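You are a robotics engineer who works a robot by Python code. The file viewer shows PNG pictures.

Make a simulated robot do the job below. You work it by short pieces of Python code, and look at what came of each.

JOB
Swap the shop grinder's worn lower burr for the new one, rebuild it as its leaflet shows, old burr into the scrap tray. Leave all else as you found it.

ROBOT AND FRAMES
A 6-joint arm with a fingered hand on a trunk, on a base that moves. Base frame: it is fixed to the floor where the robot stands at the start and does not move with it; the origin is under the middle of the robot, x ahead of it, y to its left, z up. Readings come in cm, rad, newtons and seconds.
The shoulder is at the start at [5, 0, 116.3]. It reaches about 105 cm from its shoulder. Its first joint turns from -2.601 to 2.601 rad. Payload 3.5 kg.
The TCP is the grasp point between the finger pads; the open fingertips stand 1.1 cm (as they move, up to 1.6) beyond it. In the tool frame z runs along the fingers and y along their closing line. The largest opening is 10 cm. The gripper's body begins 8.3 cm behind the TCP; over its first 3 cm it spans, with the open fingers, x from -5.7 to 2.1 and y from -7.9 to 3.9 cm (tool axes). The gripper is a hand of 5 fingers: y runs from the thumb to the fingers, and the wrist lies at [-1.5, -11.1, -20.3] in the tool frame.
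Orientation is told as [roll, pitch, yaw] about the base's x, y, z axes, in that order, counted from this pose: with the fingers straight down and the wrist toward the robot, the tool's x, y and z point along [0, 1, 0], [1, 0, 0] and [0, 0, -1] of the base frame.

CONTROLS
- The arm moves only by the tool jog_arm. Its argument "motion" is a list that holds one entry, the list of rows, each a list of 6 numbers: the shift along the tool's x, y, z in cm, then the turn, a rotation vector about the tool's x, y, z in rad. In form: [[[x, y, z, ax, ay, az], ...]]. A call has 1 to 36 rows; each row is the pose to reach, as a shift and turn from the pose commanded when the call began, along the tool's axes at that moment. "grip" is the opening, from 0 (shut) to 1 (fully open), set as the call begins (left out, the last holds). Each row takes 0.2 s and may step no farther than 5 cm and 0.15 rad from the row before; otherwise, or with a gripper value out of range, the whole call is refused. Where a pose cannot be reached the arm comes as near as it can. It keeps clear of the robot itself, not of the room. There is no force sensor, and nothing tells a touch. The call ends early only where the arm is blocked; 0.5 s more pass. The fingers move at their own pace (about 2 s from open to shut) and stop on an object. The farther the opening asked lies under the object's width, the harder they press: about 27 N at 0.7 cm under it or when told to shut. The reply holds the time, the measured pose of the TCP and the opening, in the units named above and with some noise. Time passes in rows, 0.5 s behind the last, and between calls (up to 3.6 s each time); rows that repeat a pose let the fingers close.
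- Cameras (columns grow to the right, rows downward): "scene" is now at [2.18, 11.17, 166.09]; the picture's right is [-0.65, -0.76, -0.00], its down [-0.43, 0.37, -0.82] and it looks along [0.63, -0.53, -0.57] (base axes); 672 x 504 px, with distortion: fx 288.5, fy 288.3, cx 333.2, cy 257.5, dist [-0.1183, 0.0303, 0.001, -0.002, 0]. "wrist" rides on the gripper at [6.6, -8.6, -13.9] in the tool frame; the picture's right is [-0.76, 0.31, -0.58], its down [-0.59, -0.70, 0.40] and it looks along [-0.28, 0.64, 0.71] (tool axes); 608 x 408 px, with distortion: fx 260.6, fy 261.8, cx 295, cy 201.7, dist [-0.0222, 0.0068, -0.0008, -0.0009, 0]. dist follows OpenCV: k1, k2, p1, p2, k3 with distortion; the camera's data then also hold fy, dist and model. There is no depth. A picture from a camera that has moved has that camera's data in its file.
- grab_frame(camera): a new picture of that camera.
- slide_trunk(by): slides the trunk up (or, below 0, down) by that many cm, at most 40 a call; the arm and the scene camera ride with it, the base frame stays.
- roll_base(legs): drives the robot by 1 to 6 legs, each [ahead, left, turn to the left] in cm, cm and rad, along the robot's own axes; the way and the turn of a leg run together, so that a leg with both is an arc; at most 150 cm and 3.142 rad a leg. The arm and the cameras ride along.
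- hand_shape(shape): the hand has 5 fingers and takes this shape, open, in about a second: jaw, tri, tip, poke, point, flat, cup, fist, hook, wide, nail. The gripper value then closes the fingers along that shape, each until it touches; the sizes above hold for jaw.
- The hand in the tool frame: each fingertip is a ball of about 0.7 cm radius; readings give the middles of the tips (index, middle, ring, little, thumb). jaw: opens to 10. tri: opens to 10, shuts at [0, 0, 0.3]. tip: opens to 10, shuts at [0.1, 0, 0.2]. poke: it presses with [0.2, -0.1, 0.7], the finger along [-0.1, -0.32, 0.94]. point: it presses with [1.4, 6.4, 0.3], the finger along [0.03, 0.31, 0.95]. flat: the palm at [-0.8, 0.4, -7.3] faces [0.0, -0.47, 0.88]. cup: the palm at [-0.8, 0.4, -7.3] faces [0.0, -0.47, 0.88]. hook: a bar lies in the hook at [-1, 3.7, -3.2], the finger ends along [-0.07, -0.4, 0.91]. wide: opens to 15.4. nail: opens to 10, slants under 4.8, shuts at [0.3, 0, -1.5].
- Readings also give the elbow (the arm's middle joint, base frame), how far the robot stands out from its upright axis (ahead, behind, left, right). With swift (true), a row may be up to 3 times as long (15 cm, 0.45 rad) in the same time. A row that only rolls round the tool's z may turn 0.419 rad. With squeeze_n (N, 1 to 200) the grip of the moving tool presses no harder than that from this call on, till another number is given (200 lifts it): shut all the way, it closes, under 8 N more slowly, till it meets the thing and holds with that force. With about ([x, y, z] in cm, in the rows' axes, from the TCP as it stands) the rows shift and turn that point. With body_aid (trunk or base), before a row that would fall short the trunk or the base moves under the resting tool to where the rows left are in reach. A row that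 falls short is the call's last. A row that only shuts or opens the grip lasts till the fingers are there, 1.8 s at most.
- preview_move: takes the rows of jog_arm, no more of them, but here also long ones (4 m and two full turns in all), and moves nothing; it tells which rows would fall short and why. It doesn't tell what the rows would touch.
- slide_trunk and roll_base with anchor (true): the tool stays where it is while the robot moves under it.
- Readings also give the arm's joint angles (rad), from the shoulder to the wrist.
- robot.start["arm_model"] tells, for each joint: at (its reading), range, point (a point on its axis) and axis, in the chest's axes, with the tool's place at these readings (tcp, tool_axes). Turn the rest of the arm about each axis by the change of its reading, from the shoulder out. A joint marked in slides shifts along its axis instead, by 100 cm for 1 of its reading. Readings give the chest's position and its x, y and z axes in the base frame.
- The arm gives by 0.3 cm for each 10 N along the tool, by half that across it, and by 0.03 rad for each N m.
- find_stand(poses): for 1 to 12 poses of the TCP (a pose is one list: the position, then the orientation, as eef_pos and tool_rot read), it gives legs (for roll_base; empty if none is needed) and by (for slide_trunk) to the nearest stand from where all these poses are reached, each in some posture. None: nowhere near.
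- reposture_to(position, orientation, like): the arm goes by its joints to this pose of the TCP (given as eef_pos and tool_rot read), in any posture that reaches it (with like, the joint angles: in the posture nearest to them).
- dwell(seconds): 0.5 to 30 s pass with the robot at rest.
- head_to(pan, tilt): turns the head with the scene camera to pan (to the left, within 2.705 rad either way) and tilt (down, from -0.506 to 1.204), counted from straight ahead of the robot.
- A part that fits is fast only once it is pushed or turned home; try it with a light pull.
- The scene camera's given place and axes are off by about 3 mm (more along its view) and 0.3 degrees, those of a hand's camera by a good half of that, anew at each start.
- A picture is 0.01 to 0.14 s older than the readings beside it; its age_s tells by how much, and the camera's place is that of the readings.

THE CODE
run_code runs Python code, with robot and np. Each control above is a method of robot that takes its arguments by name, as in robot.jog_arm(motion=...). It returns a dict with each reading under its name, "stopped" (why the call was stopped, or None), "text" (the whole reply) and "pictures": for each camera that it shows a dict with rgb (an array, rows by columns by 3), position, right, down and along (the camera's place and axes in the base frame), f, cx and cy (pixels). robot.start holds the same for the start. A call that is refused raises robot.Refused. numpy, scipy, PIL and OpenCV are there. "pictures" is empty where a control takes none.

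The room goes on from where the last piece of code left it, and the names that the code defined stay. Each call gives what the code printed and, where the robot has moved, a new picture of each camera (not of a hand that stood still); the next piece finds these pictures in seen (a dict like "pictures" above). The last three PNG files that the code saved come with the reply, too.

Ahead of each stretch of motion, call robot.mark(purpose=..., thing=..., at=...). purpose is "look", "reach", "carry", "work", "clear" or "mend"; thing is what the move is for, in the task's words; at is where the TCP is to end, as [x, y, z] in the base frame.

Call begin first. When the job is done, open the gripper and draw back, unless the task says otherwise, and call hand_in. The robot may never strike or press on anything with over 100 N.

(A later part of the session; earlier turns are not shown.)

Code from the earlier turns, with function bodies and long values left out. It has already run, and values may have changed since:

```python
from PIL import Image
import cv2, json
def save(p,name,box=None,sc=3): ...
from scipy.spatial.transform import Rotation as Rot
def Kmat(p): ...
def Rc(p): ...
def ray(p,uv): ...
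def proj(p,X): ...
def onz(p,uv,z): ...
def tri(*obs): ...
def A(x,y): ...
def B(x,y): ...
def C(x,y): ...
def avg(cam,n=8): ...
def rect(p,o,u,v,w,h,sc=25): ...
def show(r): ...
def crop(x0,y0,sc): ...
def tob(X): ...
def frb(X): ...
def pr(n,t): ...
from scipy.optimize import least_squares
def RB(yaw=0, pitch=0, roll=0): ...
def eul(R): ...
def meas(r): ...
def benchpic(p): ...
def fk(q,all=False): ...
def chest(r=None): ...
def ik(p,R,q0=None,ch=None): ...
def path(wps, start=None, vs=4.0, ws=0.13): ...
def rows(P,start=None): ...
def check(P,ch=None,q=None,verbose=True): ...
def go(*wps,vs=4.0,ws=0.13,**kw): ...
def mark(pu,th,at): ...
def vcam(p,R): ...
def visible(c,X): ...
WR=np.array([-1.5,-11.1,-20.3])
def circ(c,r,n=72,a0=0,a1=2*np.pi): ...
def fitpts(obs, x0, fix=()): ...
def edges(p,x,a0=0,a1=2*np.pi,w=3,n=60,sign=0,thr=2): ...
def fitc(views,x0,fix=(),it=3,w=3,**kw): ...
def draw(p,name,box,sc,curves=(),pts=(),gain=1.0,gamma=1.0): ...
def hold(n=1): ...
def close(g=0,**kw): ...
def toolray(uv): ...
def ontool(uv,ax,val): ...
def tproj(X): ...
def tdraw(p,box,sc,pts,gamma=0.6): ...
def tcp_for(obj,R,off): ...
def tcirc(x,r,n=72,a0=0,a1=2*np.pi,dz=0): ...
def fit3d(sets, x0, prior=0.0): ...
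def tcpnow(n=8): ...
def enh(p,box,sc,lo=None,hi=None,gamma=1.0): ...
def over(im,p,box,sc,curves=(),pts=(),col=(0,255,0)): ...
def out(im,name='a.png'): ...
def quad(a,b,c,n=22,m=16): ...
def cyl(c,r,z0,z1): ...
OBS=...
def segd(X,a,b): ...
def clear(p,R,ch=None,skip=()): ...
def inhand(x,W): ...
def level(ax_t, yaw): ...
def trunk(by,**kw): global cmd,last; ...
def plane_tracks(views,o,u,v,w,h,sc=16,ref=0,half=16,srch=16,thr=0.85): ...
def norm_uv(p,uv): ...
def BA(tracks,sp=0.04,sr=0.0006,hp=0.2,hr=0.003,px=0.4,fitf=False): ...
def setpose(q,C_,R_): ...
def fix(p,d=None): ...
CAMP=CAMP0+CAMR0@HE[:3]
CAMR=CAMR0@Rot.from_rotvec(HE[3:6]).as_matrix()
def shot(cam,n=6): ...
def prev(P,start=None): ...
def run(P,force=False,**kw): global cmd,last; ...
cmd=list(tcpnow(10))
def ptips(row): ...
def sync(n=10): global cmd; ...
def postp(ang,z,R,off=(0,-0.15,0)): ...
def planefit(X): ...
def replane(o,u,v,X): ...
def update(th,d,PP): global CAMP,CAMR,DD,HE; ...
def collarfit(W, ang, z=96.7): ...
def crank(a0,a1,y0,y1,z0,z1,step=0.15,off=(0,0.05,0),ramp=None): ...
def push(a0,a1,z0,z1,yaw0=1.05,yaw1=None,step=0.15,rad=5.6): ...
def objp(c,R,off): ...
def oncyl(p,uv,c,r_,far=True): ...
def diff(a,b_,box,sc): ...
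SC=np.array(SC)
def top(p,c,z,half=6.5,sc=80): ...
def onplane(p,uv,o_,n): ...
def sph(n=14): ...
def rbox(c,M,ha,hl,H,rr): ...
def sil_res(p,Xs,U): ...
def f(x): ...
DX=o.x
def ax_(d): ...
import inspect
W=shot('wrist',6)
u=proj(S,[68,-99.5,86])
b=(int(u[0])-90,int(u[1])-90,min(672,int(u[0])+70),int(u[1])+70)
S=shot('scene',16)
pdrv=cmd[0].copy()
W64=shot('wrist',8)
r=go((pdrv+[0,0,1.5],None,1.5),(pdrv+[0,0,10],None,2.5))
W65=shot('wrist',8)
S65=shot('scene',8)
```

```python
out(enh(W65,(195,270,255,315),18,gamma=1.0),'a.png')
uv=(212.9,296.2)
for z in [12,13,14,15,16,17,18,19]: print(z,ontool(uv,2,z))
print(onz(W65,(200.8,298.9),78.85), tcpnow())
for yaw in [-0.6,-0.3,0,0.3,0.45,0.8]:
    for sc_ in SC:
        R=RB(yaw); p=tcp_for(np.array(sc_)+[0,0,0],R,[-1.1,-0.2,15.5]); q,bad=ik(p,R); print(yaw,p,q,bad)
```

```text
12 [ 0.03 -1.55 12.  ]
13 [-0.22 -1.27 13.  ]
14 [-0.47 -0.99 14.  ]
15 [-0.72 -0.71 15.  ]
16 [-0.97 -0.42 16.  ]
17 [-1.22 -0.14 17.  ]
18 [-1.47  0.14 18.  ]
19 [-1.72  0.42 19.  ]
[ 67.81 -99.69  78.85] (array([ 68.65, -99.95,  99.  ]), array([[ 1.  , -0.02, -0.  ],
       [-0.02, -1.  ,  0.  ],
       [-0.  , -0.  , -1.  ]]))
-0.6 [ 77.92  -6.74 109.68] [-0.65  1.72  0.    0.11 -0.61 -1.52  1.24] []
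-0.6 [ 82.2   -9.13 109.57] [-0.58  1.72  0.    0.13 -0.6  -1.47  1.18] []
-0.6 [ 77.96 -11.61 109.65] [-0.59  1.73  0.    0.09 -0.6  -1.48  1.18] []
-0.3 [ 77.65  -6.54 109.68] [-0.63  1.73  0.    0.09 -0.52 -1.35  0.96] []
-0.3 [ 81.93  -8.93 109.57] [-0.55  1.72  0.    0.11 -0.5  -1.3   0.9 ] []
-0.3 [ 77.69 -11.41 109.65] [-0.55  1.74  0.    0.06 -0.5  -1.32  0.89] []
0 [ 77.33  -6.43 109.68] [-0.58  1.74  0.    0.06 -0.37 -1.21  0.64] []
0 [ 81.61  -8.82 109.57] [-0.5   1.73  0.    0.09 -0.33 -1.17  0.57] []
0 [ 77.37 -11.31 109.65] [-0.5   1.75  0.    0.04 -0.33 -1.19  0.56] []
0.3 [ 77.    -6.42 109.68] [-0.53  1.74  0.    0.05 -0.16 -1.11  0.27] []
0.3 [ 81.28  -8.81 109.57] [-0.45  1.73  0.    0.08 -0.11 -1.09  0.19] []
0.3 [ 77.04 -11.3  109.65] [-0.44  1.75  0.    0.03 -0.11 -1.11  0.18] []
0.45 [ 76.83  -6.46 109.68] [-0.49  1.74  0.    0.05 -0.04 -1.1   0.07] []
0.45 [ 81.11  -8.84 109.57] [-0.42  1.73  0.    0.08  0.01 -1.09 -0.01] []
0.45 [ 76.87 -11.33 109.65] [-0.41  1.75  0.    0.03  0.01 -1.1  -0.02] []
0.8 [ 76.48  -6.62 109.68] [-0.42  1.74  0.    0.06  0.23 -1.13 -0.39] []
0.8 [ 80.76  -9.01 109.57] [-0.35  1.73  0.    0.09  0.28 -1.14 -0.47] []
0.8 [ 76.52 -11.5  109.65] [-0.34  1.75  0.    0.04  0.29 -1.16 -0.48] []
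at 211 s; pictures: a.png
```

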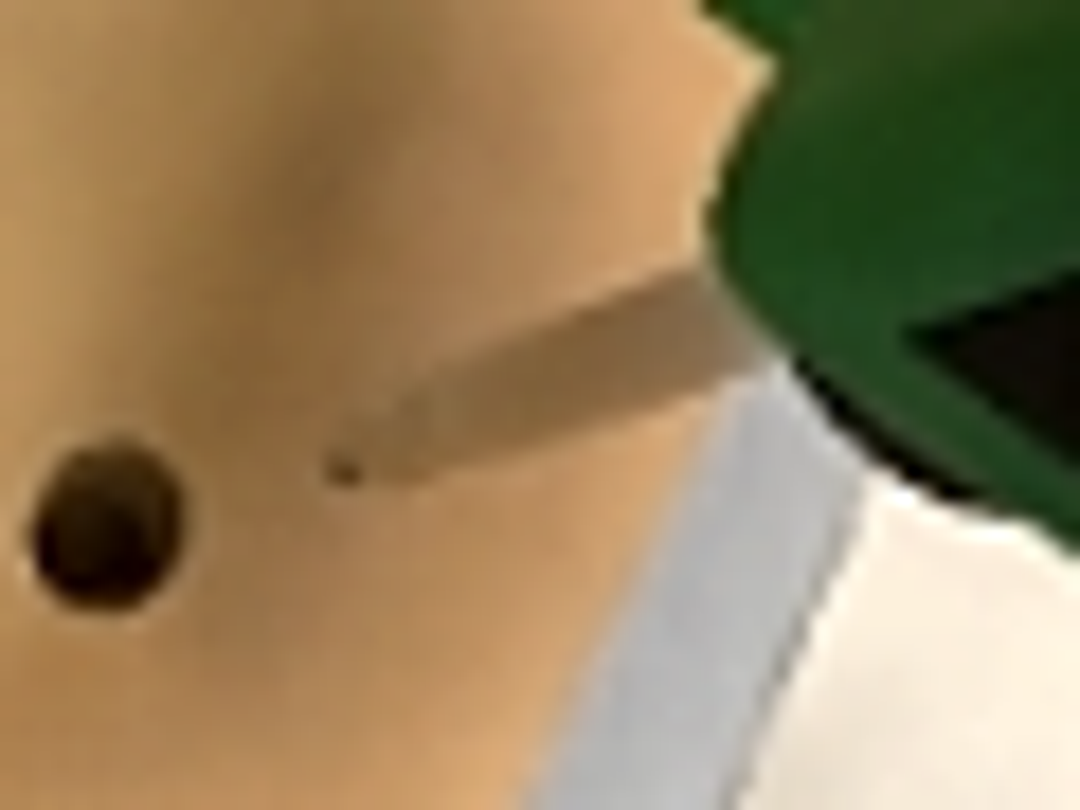

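```python
TIP=np.array([-0.9,-0.5,15.7])
print(S65['position'],chest()[0])
def caps_(p,R):
    c,Rch=chest(); sh=c+Rch@np.array([5.04,0.09,0.03]); w=p+R@WR; u_=(w-sh)/np.linalg.norm(w-sh)
    return {'outer':(sh,sh+u_*37,6.0),'inner':(sh+u_*37,w-9*u_,4.6),'fore':(w-9*u_,w,3.7),'wrist':(w,w,5.0),'flange':(w,p+R@[-1.5,-5,-12],4.2),'palm':(p+R@[-1.7,-4,-11],p+R@[-1.7,2,-8],4.2),'cam':(p+R@CAMP,p+R@[2,-7,-14],2.2),'thumb':(p+R@[0,-3,0],p+R@[0,-5,-8],1.8)}
def svis(X,p,R):
    L=S65['position']+np.linspace(0,1,300)[:,None]*(np.array(X)-S65['position'])
    return sorted([(round(float(segd(L,a,b).min()-r_),1),n) for n,(a,b,r_) in caps_(p,R).items()])[:2]
for yaw in [0,0.3,0.6,0.9,1.1,1.3,1.5]:
    R=RB(yaw); X=np.array(SC[2])+[0,0,3]; p=tcp_for(X,R,TIP); X2=np.array([101.45,-30.3,76]); p2=tcp_for(X2,R,TIP)
    print(yaw,svis(X,p,R),ik(p,R),'| board',svis(X2,p2,R),ik(p2,R),clear(p2,R))
```

```text
[ 19.93 -21.42 168.75] [ 16.92 -38.5  120.96]
0 [(-1.6, 'outer'), (-0.2, 'inner')] (array([-0.5 ,  1.8 ,  0.  ,  0.05, -0.32, -1.24,  0.53]), []) | board [(2.1, 'inner'), (4.1, 'outer')] (array([-0.09,  1.44,  0.  ,  0.22, -0.09, -0.8 ,  0.15]), []) [(7.9, 'wall', 'palm'), (8.8, 'cold', 'palm')]
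0.3 [(0.6, 'outer'), (2.0, 'inner')] (array([-0.44,  1.81,  0.  ,  0.04, -0.1 , -1.17,  0.17]), []) | board [(4.2, 'inner'), (5.4, 'outer')] (array([-0.04,  1.44,  0.  ,  0.22,  0.2 , -0.82, -0.33]), []) [(7.8, 'wall', 'palm'), (8.0, 'cold', 'palm')]
0.6 [(2.8, 'outer'), (4.2, 'inner')] (array([-0.37,  1.81,  0.  ,  0.04,  0.13, -1.17, -0.22]), []) | board [(6.1, 'inner'), (6.7, 'outer')] (array([-0.  ,  1.45,  0.  ,  0.24,  0.42, -0.93, -0.75]), []) [(7.4, 'cold', 'palm'), (7.9, 'wall', 'palm')]
0.9 [(4.8, 'outer'), (6.2, 'inner')] (array([-0.32,  1.8 ,  0.  ,  0.05,  0.34, -1.25, -0.58]), []) | board [(7.2, 'thumb'), (7.5, 'inner')] (array([ 0.03,  1.45,  0.  ,  0.26,  0.57, -1.09, -1.08]), []) [(6.9, 'cold', 'palm'), (8.3, 'shop', 'cam')]
1.1 [(5.8, 'outer'), (6.5, 'thumb')] (array([-0.29,  1.8 ,  0.  ,  0.07,  0.46, -1.33, -0.8 ]), []) | board [(7.5, 'thumb'), (8.1, 'outer')] (array([ 0.04,  1.45,  0.  ,  0.28,  0.62, -1.21, -1.28]), []) [(6.7, 'cold', 'palm'), (8.4, 'shop', 'cam')]
1.3 [(6.6, 'outer'), (6.8, 'thumb')] (array([-0.27,  1.79,  0.  ,  0.08,  0.54, -1.43, -0.99]), []) | board [(7.9, 'thumb'), (8.3, 'outer')] (array([ 0.05,  1.46,  0.  ,  0.3 ,  0.65, -1.33, -1.45]), []) [(6.6, 'cold', 'palm'), (8.8, 'shop', 'cam')]
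1.5 [(7.0, 'outer'), (7.2, 'thumb')] (array([-0.25,  1.78,  0.  ,  0.1 ,  6.89, -1.54, -7.46]), [4, 6]) | board [(8.3, 'thumb'), (8.4, 'outer')] (array([ 0.05,  1.46,  0.  ,  0.32,  0.65, -1.46, -1.61]), []) [(6.6, 'cold', 'palm'), (9.4, 'wall', 'palm')]
at 211 s; pictures: none, as the robot has not moved
```

```python
from scipy.interpolate import CubicSpline, PchipInterpolator
def spl(wps,vs=4.2,ws=0.135):
    # smooth path through (p,R) waypoints starting at cmd
    Ps=[cmd[0]]+[np.array(w[0],float) for w in wps]; Rs=[cmd[1]]+[w[1] for w in wps]
    s=[0]
    for i in range(1,len(Ps)): s.append(s[-1]+max(np.linalg.norm(Ps[i]-Ps[i-1]),1e-3))
    cs=PchipInterpolator(s,np.array(Ps)); from scipy.spatial.transform import Slerp
    sl=Slerp(s,Rot.from_matrix(np.array(Rs)))
    T=np.linspace(0,s[-1],1500); X=cs(T); RR=sl(np.clip(T,0,s[-1]))
    c=np.maximum(np.linalg.norm(np.diff(X,axis=0),axis=1)/vs,(RR[1:]*RR[:-1].inv()).magnitude()/ws); c=np.r_[0,np.cumsum(c)]
    n=int(np.ceil(c[-1])); Ti=np.clip(np.interp(np.arange(1,n+1)/n*c[-1],c,T),0,s[-1])
    return [(cs(t),sl(t).as_matrix()) for t in Ti]
def tipclear(P,off,n=3):
    res=[]
    for p,R in P:
        X=p+R@np.array(off); res.append(min((round(float(np.linalg.norm(O-X,axis=1).min()),1),k) for k,O in OBS.items() if k!='drivers'))
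    return res
YS=0.6
ph=tcp_for(np.array(SC[2])+[0,0,2.8],RB(YS),TIP)
P=spl([([71,-85,110],RB(-1.2)),([77,-58,118],RB(-0.5)),([80,-30,119],RB(0.25)),(ph+[0,0,3],RB(YS)),(ph,RB(YS))])
print(len(P)); check(P); print(tipclear(P,TIP)); print([clear(*p)[0] for p in P[::3]]); print(prev(P)[0])
```

```text
24
23 / 24 [ 77.08 -11.38 112.65] q [-0.37  1.8   0.    0.04  0.13 -1.17 -0.22]  []
[(27.9, 'shop'), (26.0, 'shop'), (24.2, 'shop'), (22.3, 'shop'), (20.3, 'shop'), (18.5, 'shop'), (17.1, 'shop'), (16.1, 'shop'), (15.1, 'shop'), (14.0, 'shop'), (12.9, 'shop'), (11.7, 'shop'), (10.5, 'shop'), (9.3, 'shop'), (8.1, 'shop'), (7.0, 'shop'), (6.1, 'shop'), (5.5, 'shop'), (5.0, 'shop'), (6.2, 'shop'), (7.2, 'grinder'), (5.5, 'grinder'), (4.2, 'grinder'), (1.0, 'grinder')]
[(11.0, 'drivers', 'palm'), (19.5, 'drivers', 'palm'), (26.6, 'shop', 'palm'), (25.6, 'shop', 'palm'), (24.7, 'shop', 'palm'), (24.2, 'shop', 'palm'), (24.2, 'shop', 'palm'), (25.0, 'grinder', 'palm')]
True
at 211 s; pictures: scene, wrist
```

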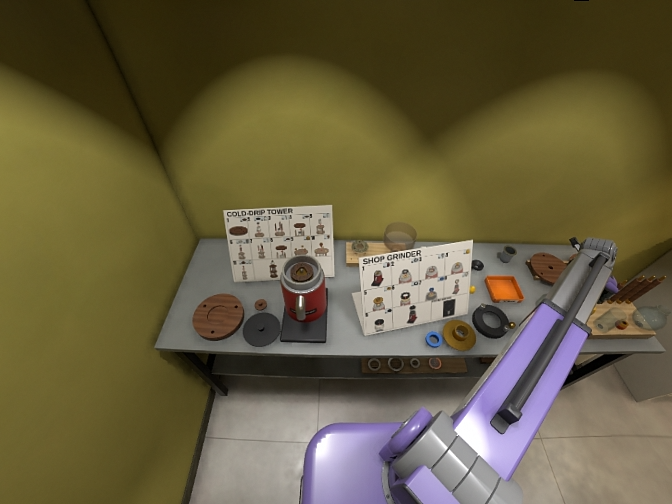

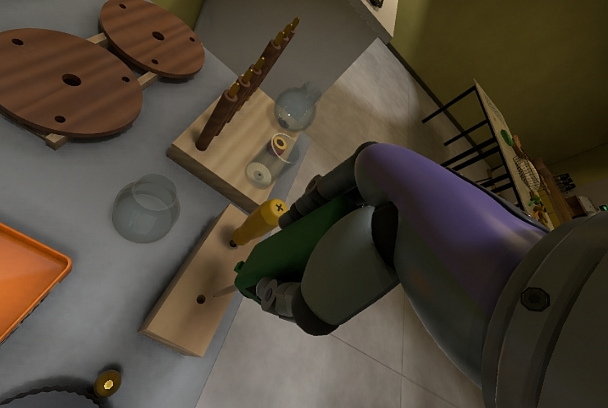

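```python
mark('carry','power driver to the first burr screw',ph)
r=run(P); print(r['fingertips'])
W66=shot('wrist',12); S66=shot('scene',16)
out(enh(W66,(150,230,290,350),8,gamma=0.8),'a.png')
u=proj(S66,ph+RB(YS)@TIP); print(u); b66=(int(u[0])-40,int(u[1])-65,int(u[0])+45,int(u[1])+25)
out(enh(S66,b66,11,gamma=0.8),'b.png'); print(b66)
```

```text
t 217.2 pos [ 77.29 -11.36 112.65] err [0.21 0.02 0.  ] rerr [ 1. -3.  2.] gap 3.05 q [-0.367, 1.803, 0.0, 0.04, 0.143, -1.169, -0.229]
[[0.55, 2.29, 0.39], [-1.14, 2.28, 0.44], [-2.72, 2.23, 0.02], [-4.23, 2.03, -1.08], [-0.04, -2.67, 0.21]]
[309.08 270.22]
(269, 205, 354, 295)
at 217 s; pictures: scene, wrist, a.png, b.png
```

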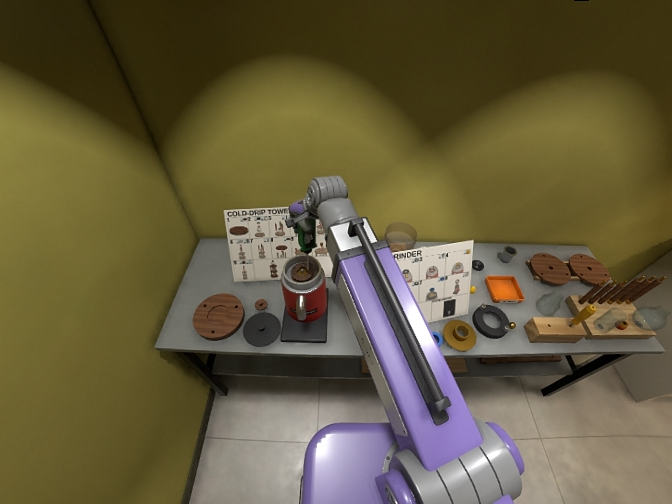

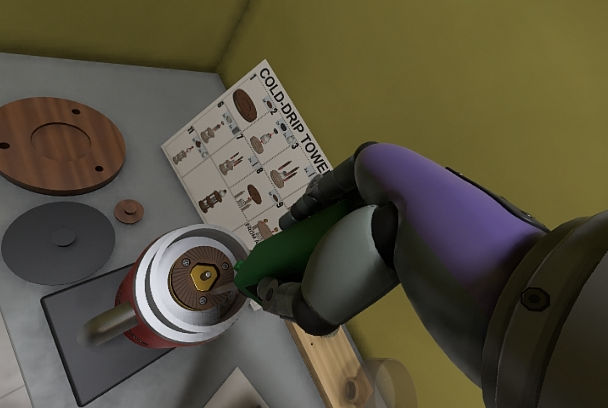

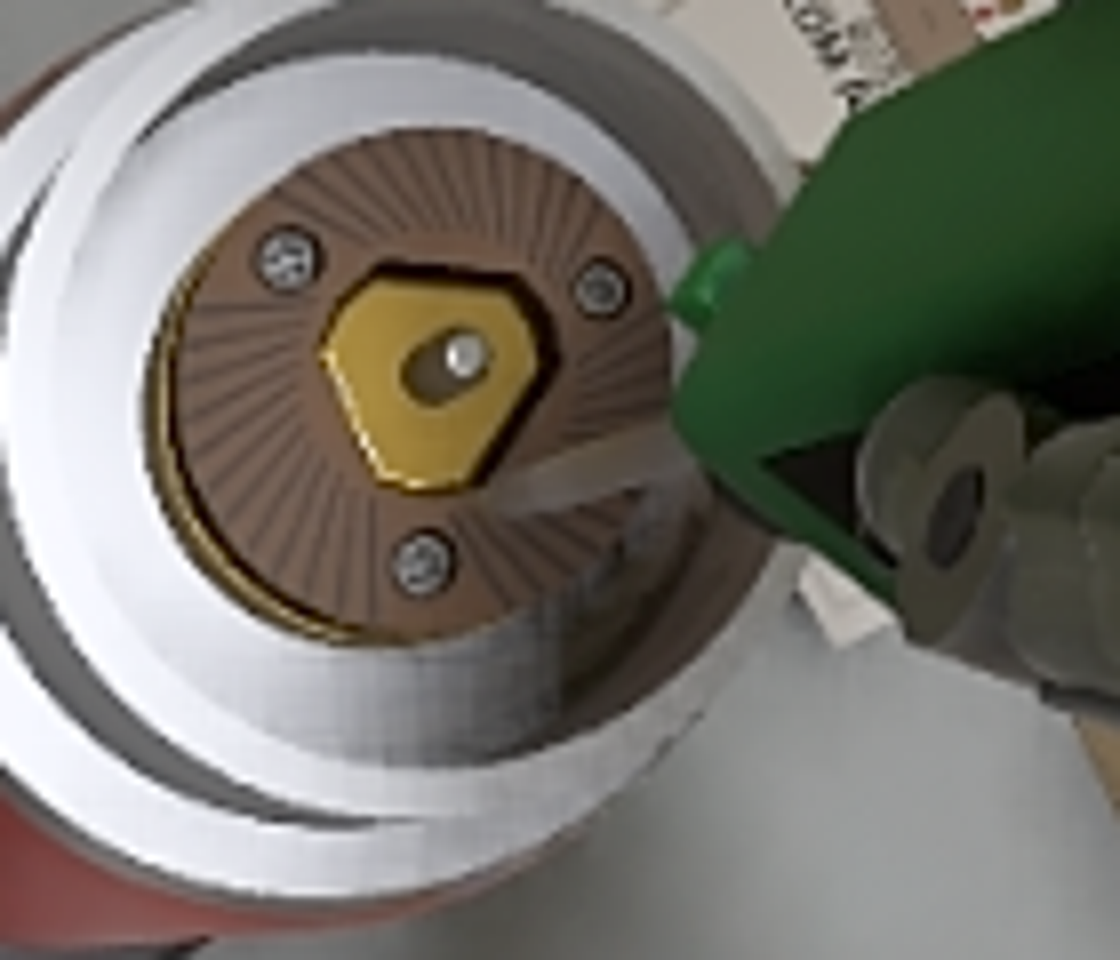

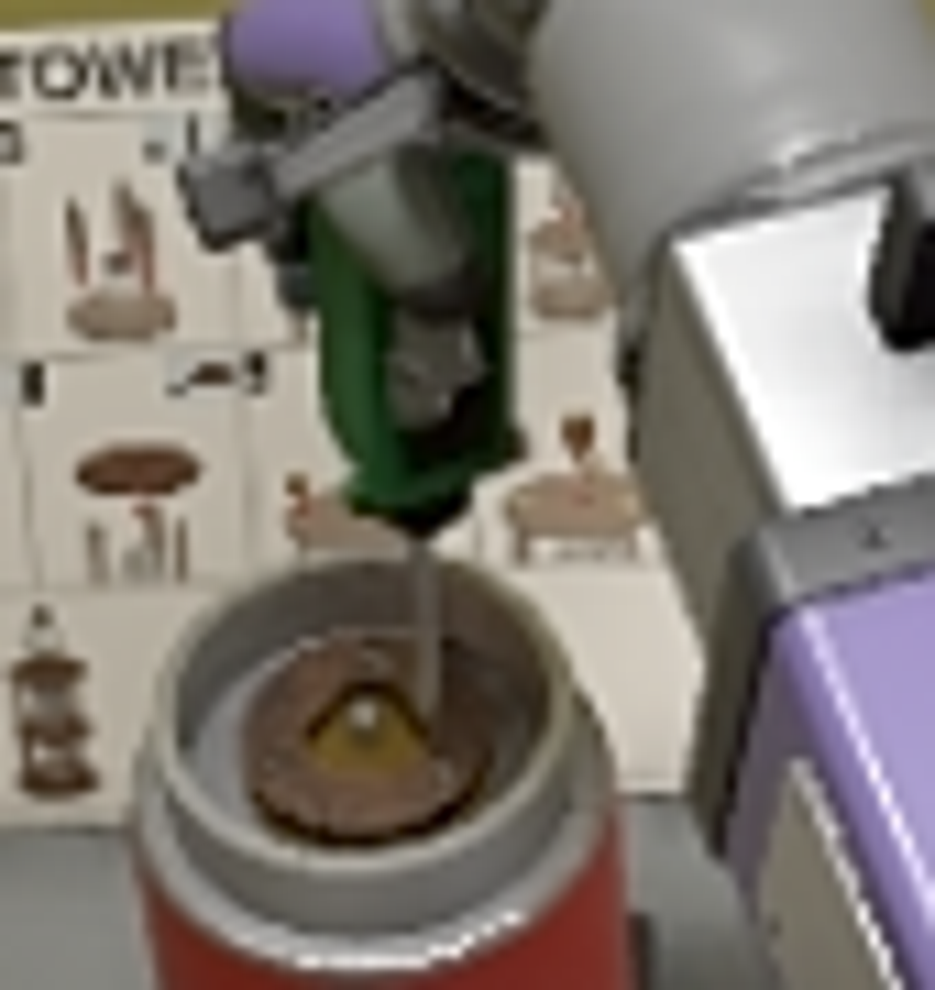

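```python
W66=shot('wrist',30); S66=shot('scene',30)
def chan(p,box,sc,w=(1,-1,0),lo=1,hi=99):
    a=p['rgb'][box[1]:box[3],box[0]:box[2]].astype(float); g=(a@np.array(w,float))/(a.sum(2)+20)
    l,h=np.percentile(g,[lo,hi]); g=np.clip((g-l)/(h-l),0,1)*255
    return np.array(Image.fromarray(g.astype(np.uint8)).resize((int(g.shape[1]*sc),int(g.shape[0]*sc)),Image.BICUBIC).convert('RGB'))
bx=(195,275,245,310)
out(np.vstack([enh(W66,bx,16,lo=20,hi=110),chan(W66,bx,16,(1,0,-1),8,99)]),'a.png')
bx2=(296,250,320,282)
out(np.hstack([enh(S66,bx2,26,lo=20,hi=150),chan(S66,bx2,26,(1,0,-1),2,95)]),'b.png')
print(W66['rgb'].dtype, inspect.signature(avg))
```

```text
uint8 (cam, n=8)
at 217 s; pictures: a.png, b.png
```

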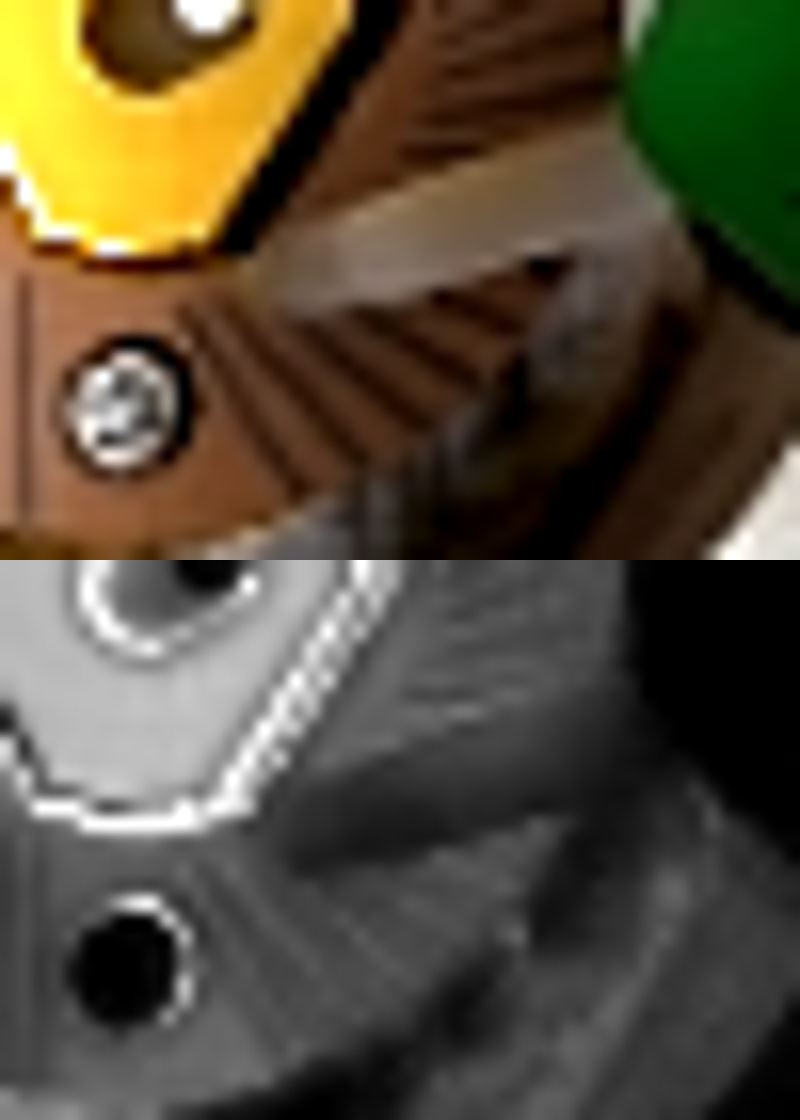

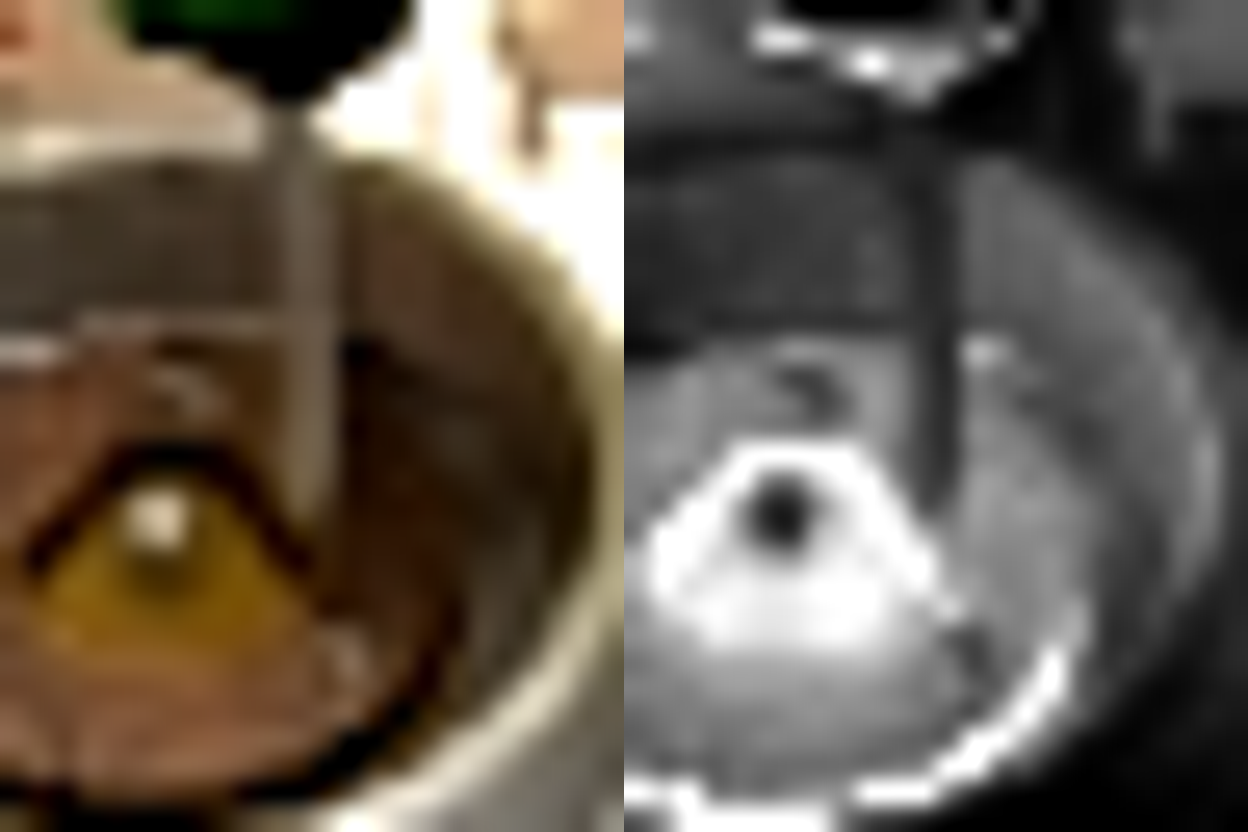

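```python
bx=(200,250,270,310)
out(np.hstack([enh(W65,bx,10,gamma=0.7),enh(W66,bx,10,lo=10,hi=130,gamma=0.7)]),'a.png')
bx=(225,190,375,320)
out(np.hstack([enh(W65,bx,4.6,gamma=0.6),enh(W66,bx,4.6,gamma=0.6)]),'b.png')
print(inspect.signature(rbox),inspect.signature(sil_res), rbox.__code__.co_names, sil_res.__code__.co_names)
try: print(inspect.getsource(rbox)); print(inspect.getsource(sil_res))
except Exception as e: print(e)
```

```text
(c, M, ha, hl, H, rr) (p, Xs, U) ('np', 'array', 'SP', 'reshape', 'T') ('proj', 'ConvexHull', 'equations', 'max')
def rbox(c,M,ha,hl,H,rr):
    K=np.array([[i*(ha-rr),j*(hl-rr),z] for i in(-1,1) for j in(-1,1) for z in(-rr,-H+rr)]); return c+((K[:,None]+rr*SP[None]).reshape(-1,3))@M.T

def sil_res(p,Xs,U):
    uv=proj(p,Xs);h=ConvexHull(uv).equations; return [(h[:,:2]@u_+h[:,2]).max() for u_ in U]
at 217 s; pictures: a.png, b.png
```

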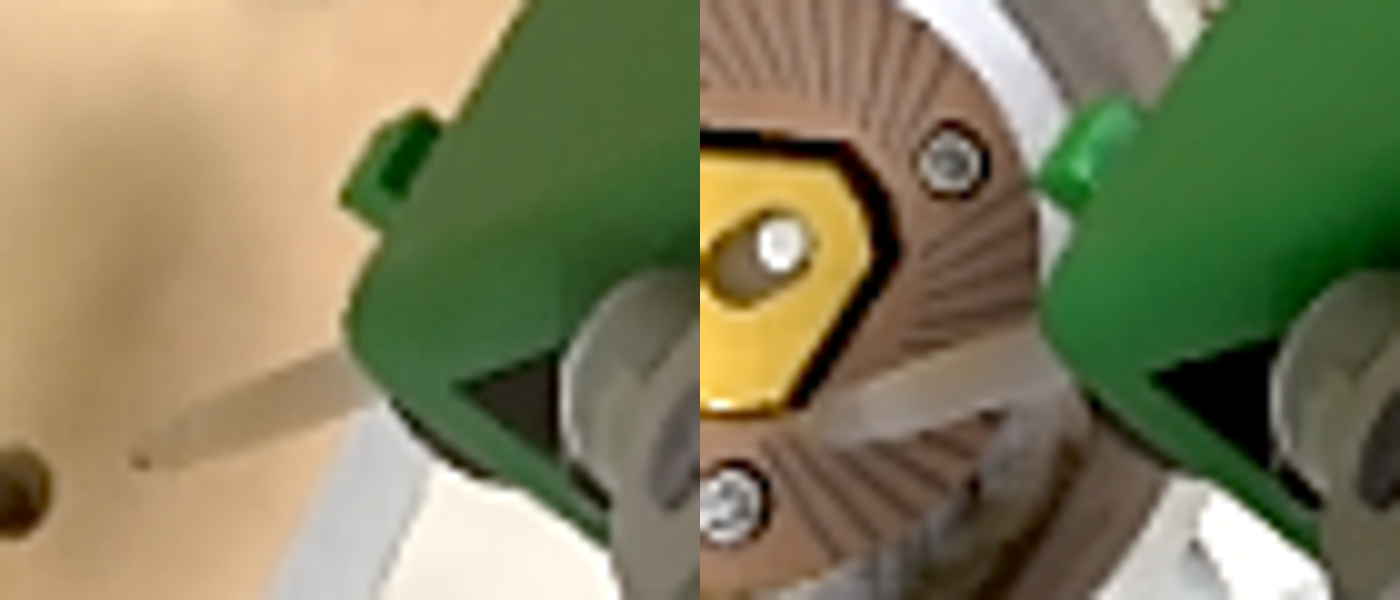

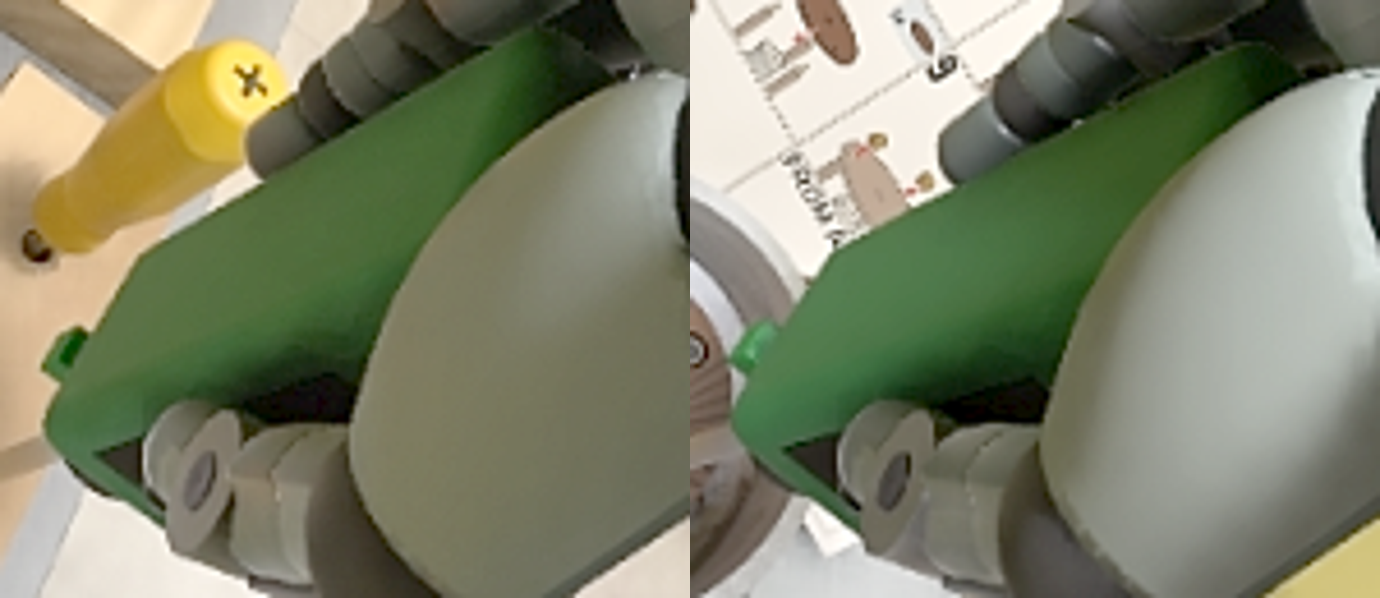

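```python
from scipy.ndimage import map_coordinates
from scipy.spatial import ConvexHull
WT=vcam(np.zeros(3),np.eye(3))
def drvM(x): return Rot.from_rotvec(x[3:6]).as_matrix()@np.diag([1,-1,-1.])   # driver z (up) = -tool z
def drvpts(x): return rbox(np.array(x[:3]),drvM(x),1.99,1.98,10.68,0.39)
def drvax(x,d): return np.array(x[:3])+drvM(x)@np.array([0,0,-d])
def edge_at(img,u,n,L=2.5):
    s=np.arange(-L,L+.01,0.1); X=np.array(u)[None]+s[:,None]*np.array(n)[None]
    v=np.stack([map_coordinates(img[...,c].astype(float),[X[:,1],X[:,0]],order=3,mode='nearest') for c in range(3)],1)
    g=np.linalg.norm(np.gradient(v,axis=0),axis=1); i=np.argmax(g); return X[i],g[i]*10
def snap(p,A,B,n,L=2.0):
    A=np.array(A,float);B=np.array(B,float);t=(B-A)/np.linalg.norm(B-A);nn=np.array([-t[1],t[0]])
    return [edge_at(p['rgb'],A+(B-A)*k,nn,L)[0] for k in np.linspace(0,1,n)]
c1=crop(225,190,4.6)
E65=snap(W65,c1(160,245),c1(250,190),5)+snap(W65,c1(300,160),c1(500,45),5)+snap(W65,c1(130,270),c1(95,325),4)+snap(W65,c1(62,385),c1(50,410),2)+snap(W65,c1(125,500),c1(155,520),3)+snap(W65,c1(52,445),c1(62,460),2)+snap(W65,c1(570,35),c1(605,65),2)
E66=snap(W66,c1(160,243),c1(250,193),5)+snap(W66,c1(300,170),c1(500,60),5)+snap(W66,c1(130,268),c1(95,322),4)+snap(W66,c1(58,382),c1(46,405),2)+snap(W66,c1(125,500),c1(155,520),3)+snap(W66,c1(48,435),c1(58,452),2)+snap(W66,c1(580,48),c1(608,68),2)
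c2=crop(200,250,10)
SH65=(snap(W65,c2(220,400),c2(325,355),5,1.5),snap(W65,c2(220,452),c2(340,415),5,1.5))
SH66=(snap(W66,c2(200,372),c2(325,330),5,1.5),snap(W66,c2(190,432),c2(300,402),5,1.5))
def shaft_res(x,U,rs):
    o=[]
    a=drvax(x,13);d=drvax(x,20)-a;d/=np.linalg.norm(d)
    for u_ in U:
        oo,dd=ray(WT,u_);n=np.cross(d,dd);n/=np.linalg.norm(n); o.append((abs((oo-a)@n)-rs)*261/27)
    return o
def fitdrv(E,SH,x0,rs=0.3,extra=None):
    def f(x):
        o=list(sil_res(WT,drvpts(x),E))+shaft_res(x,SH[0]+SH[1],x[6])+[ (x[6]-rs)*5,(x[5]-x0[5])*3]
        if extra: o+=list(extra(x))
        return np.array(o)
    o=least_squares(f,np.r_[x0[:6],rs],loss='soft_l1',f_scale=0.4); 
    cov=np.linalg.inv(o.jac.T@o.jac)*0.3**2
    return o.x,o.fun,np.sqrt(np.diag(cov))
np.set_printoptions(precision=3,suppress=True)
for W_,E,SH,nm in((W65,E65,SH65,'a'),(W66,E66,SH66,'b')):
    x,fu,sd=fitdrv(E,SH,np.array([-1.0,-0.1,-5.5,0,0,0])); print(x,sd,fu.round(1)); print('axis@21.2',drvax(x,21.2),tproj(drvax(x,21.2)))
    bx=(200,185,375,320); im=enh(W_,bx,7,gamma=0.6)
    uv=proj(WT,drvpts(x)); h=ConvexHull(uv); cv2.polylines(im,[((uv[h.vertices]+.5-bx[:2])*7).astype(np.int32)],True,(255,0,255),1)
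    for u_ in E+SH[0]+SH[1]: cv2.circle(im,tuple(((np.array(u_)+.5-bx[:2])*7).astype(int)),2,(255,255,0),-1)
    for d in (19,20,21,22): cv2.circle(im,tuple(((tproj(drvax(x,d))+.5-bx[:2])*7).astype(int)),2,(255,0,0),-1)
    out(im,nm+'.png'); globals()['xd_'+nm]=x
```

```text
[-0.904 -0.652 -5.641 -0.026 -0.01   0.063  0.328] [0.065 0.107 0.079 0.008 0.005 0.008 0.01 ] [ 0.1  0.2 -0.1  0.   0.  -0.   0.   0.  -0.   0.   0.  -0.   0.1 -0.1 -0.  -0.2  0.2 -0.   0.2 -1.   0.2 -0.  -0.  -0.1 -0.   0.   0.1  0.1 -0.1
 -0.  -0.   0.2  0.1  0.1  0.2]
axis@21.2 [-1.142 -0.109 15.551] [217.1   293.741]
[-1.243 -0.579 -5.498 -0.022  0.027  0.1    0.339] [0.089 0.136 0.101 0.01  0.007 0.009 0.011] [ 0.1  0.1  0.1  0.2  0.   0.6  0.  -0.1 -0.1 -0.2 -0.3  0.8 -0.3 -0.3 -0.   0.1 -0.   0.   0.  -0.9  0.7 -0.2  0.1 -0.2  0.2  0.1 -0.  -0.2  0.1
  0.   0.2 -0.2  0.1  0.2  0.3]
axis@21.2 [-0.695 -0.078 15.689] [213.381 291.659]
at 217 s; pictures: a.png, b.png
```

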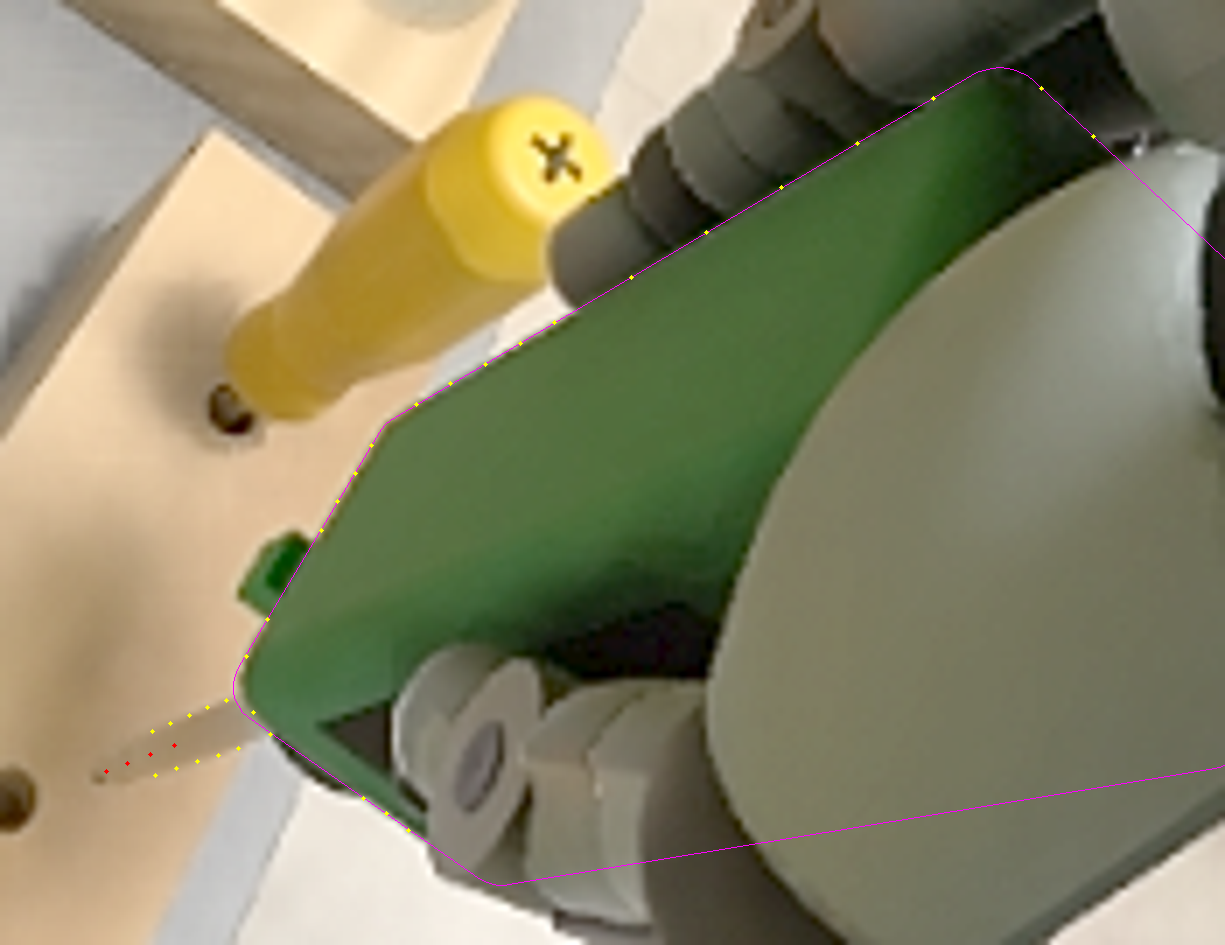

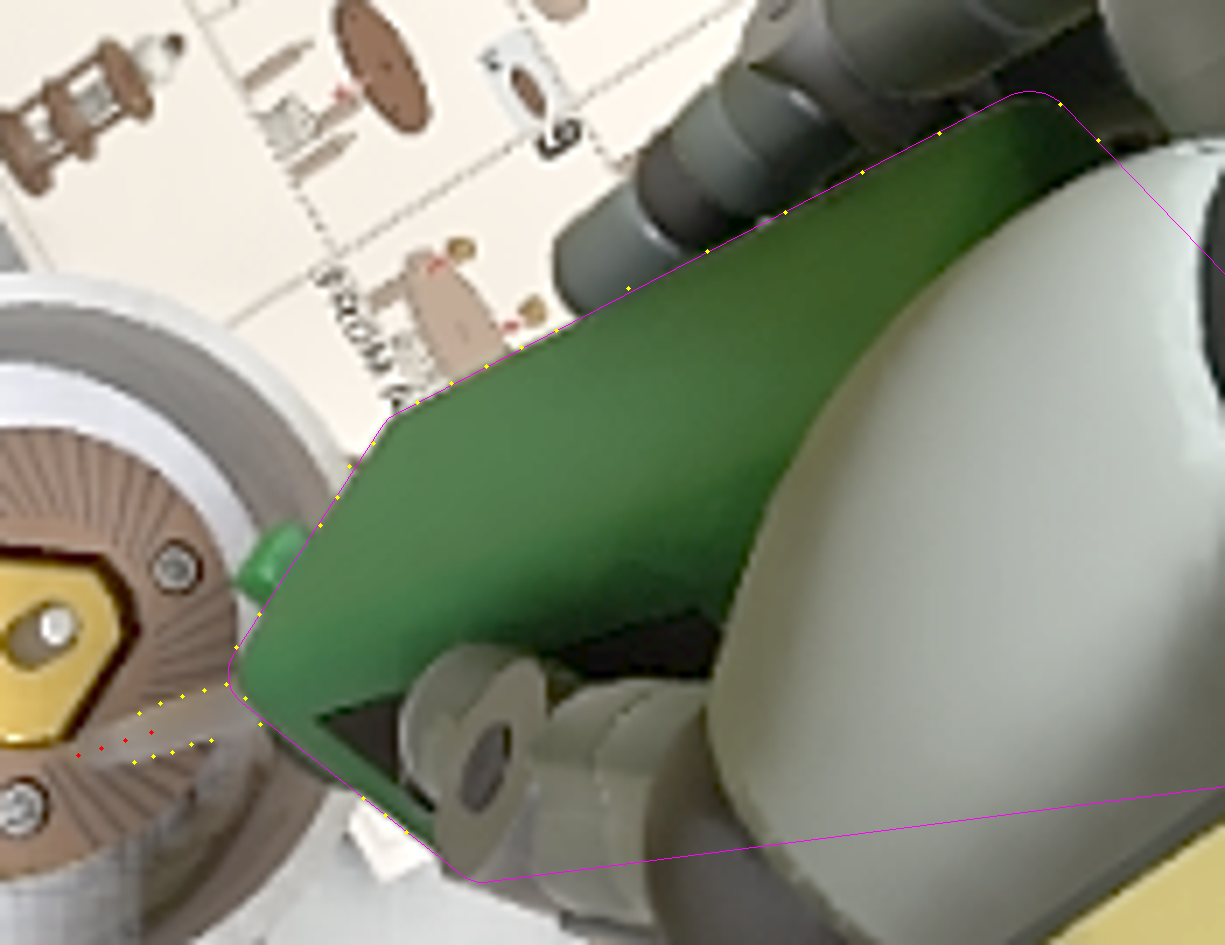

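```python
LT=22.3
def tcpof(W): R=Rc(W)@CAMR.T; return W['position']-R@CAMP,R
def fitcircle_px(p,X,r_,n=16,L=1.2,sign=None):
    # refine the centre (on its z plane) of a small horizontal circle by edge snapping
    X=np.array(X,float)
    for it in range(3):
        U=[]
        for a in np.linspace(0,2*np.pi,n,endpoint=False):
            u0=proj(p,X); u1=proj(p,X+r_*np.array([np.cos(a),np.sin(a),0])); d=(u1-u0)/np.linalg.norm(u1-u0)
            s=np.arange(-L,L+.01,0.05); Q=u1[None]+s[:,None]*d
            v=map_coordinates(p['rgb'].astype(float).mean(2),[Q[:,1],Q[:,0]],order=3); g=np.gradient(v)*(sign or 1)
            U.append(onz(p,Q[np.argmax(g if sign else abs(g))],X[2]))
        U=np.array(U); o=least_squares(lambda x:np.linalg.norm(U[:,:2]-x[:2],axis=1)-x[2],[X[0],X[1],r_],loss='soft_l1',f_scale=0.02)
        X[:2]=o.x[:2]
    return X,o.x[2],np.std(o.fun)
c8=crop(150,230,8)
SCw=[]
for uv in (c8(290,262),c8(602,288),c8(423,562)):
    X=onz(W66,uv,94.1); a=fitcircle_px(W66,X,0.36,sign=-1); b=fitcircle_px(W66,onz(W66,uv,94.0),0.5,sign=1,L=1.0); print(X,a,b); SCw.append(a[0])
SCw=np.array(SCw); print(SCw.mean(0),np.linalg.norm(SCw-SCw.mean(0),axis=1))
pt,Rt=tcpof(W66); print(pt,pt-cmd[0],Rot.from_matrix(Rt@cmd[1].T).as_rotvec())
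tipw=pt+Rt@drvax(xd_b,LT); print('tip',tipw)
im=enh(S66,(290,225,325,285),16,gamma=0.7)
im=over(im,S66,np.array((290,225,325,285)),16,curves=[[pt+Rt@drvax(xd_b,d) for d in np.arange(10.3,22.4,1)]],pts=list(SCw))
uv=proj(S66,pt+drvpts(xd_b)@Rt.T); h=ConvexHull(uv); cv2.polylines(im,[((uv[h.vertices]+.5-[290,225])*16).astype(np.int32)],True,(255,0,255),1)
out(im,'a.png')
```

```text
[77.109 -7.511 94.1  ] (array([77.089, -7.479, 94.1  ]), np.float64(0.3814112343720991), np.float64(0.016902947482293124)) (array([77.127, -7.464, 94.   ]), np.float64(0.5377770175942179), np.float64(0.013484007119420993))
[81.376 -9.833 94.1  ] (array([81.342, -9.859, 94.1  ]), np.float64(0.378627826029923), np.float64(0.01790531872771409)) (array([81.401, -9.859, 94.   ]), np.float64(0.5324061010476905), np.float64(0.01897751528983316))
[ 77.156 -12.317  94.1  ] (array([ 77.137, -12.352,  94.1  ]), np.float64(0.3798742269056805), np.float64(0.013272919753089111)) (array([ 77.18 , -12.353,  94.   ]), np.float64(0.5236980998913374), np.float64(0.013613909951054888))
[78.523 -9.897 94.1  ] [2.811 2.819 2.819]
[ 77.279 -11.384 112.706] [ 0.204 -0.004  0.06 ] [0.    0.001 0.003]
tip [ 77.593 -11.955  95.918]
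at 217 s; pictures: a.png
```

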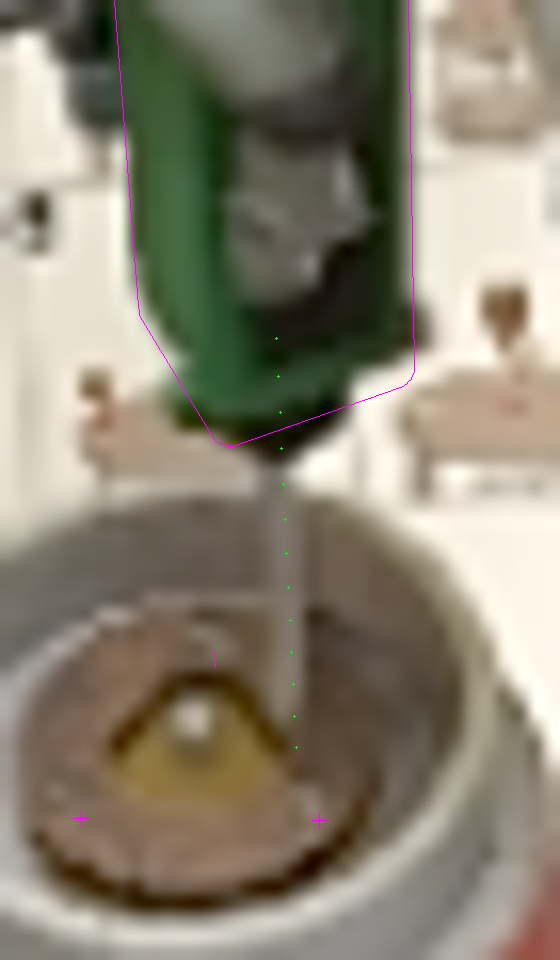

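```python
def drv_goal(xd,W,X,yaw=None,lev=True):
    # command pose which puts the tip at X (frame of picture W), driver upright
    pt,Rt=tcpof(W); dR=Rt@cmd[1].T; dp=pt-cmd[0]
    if lev:
        R=Rt if yaw is None else RB(yaw); a=R@drvM(xd)[:,2]; v=np.cross(a,[0,0,1]); R=Rot.from_rotvec(v/np.linalg.norm(v)*np.arcsin(np.linalg.norm(v))).as_matrix()@R
    else: R=Rt
    return np.array(X)-R@drvax(xd,LT)-dp, dR.T@R
xd=xd_b.copy()
g=drv_goal(xd,W66,SCw[2]+[0,0,0.55]); print(g[0]-cmd[0])
mark('reach','first burr screw',g[0])
r=go((g[0],g[1],0.8)); print(r['fingertips'])
W67=shot('wrist',24)
out(enh(W67,(170,240,270,320),12,lo=10,hi=170,gamma=0.7),'a.png')
```

```text
[-0.396  0.193 -1.297]
t 218.0 pos [ 76.821 -11.222 111.39 ] err [ 0.142 -0.035  0.041] rerr [-3. -2.  0.] gap 3.05 q [-0.389, 1.785, 0.0, 0.04, 0.096, -1.168, -0.213]
[[0.55, 2.29, 0.39], [-1.14, 2.28, 0.44], [-2.72, 2.23, 0.02], [-4.23, 2.03, -1.08], [-0.04, -2.67, 0.21]]
at 218 s; pictures: scene, wrist, a.png
```

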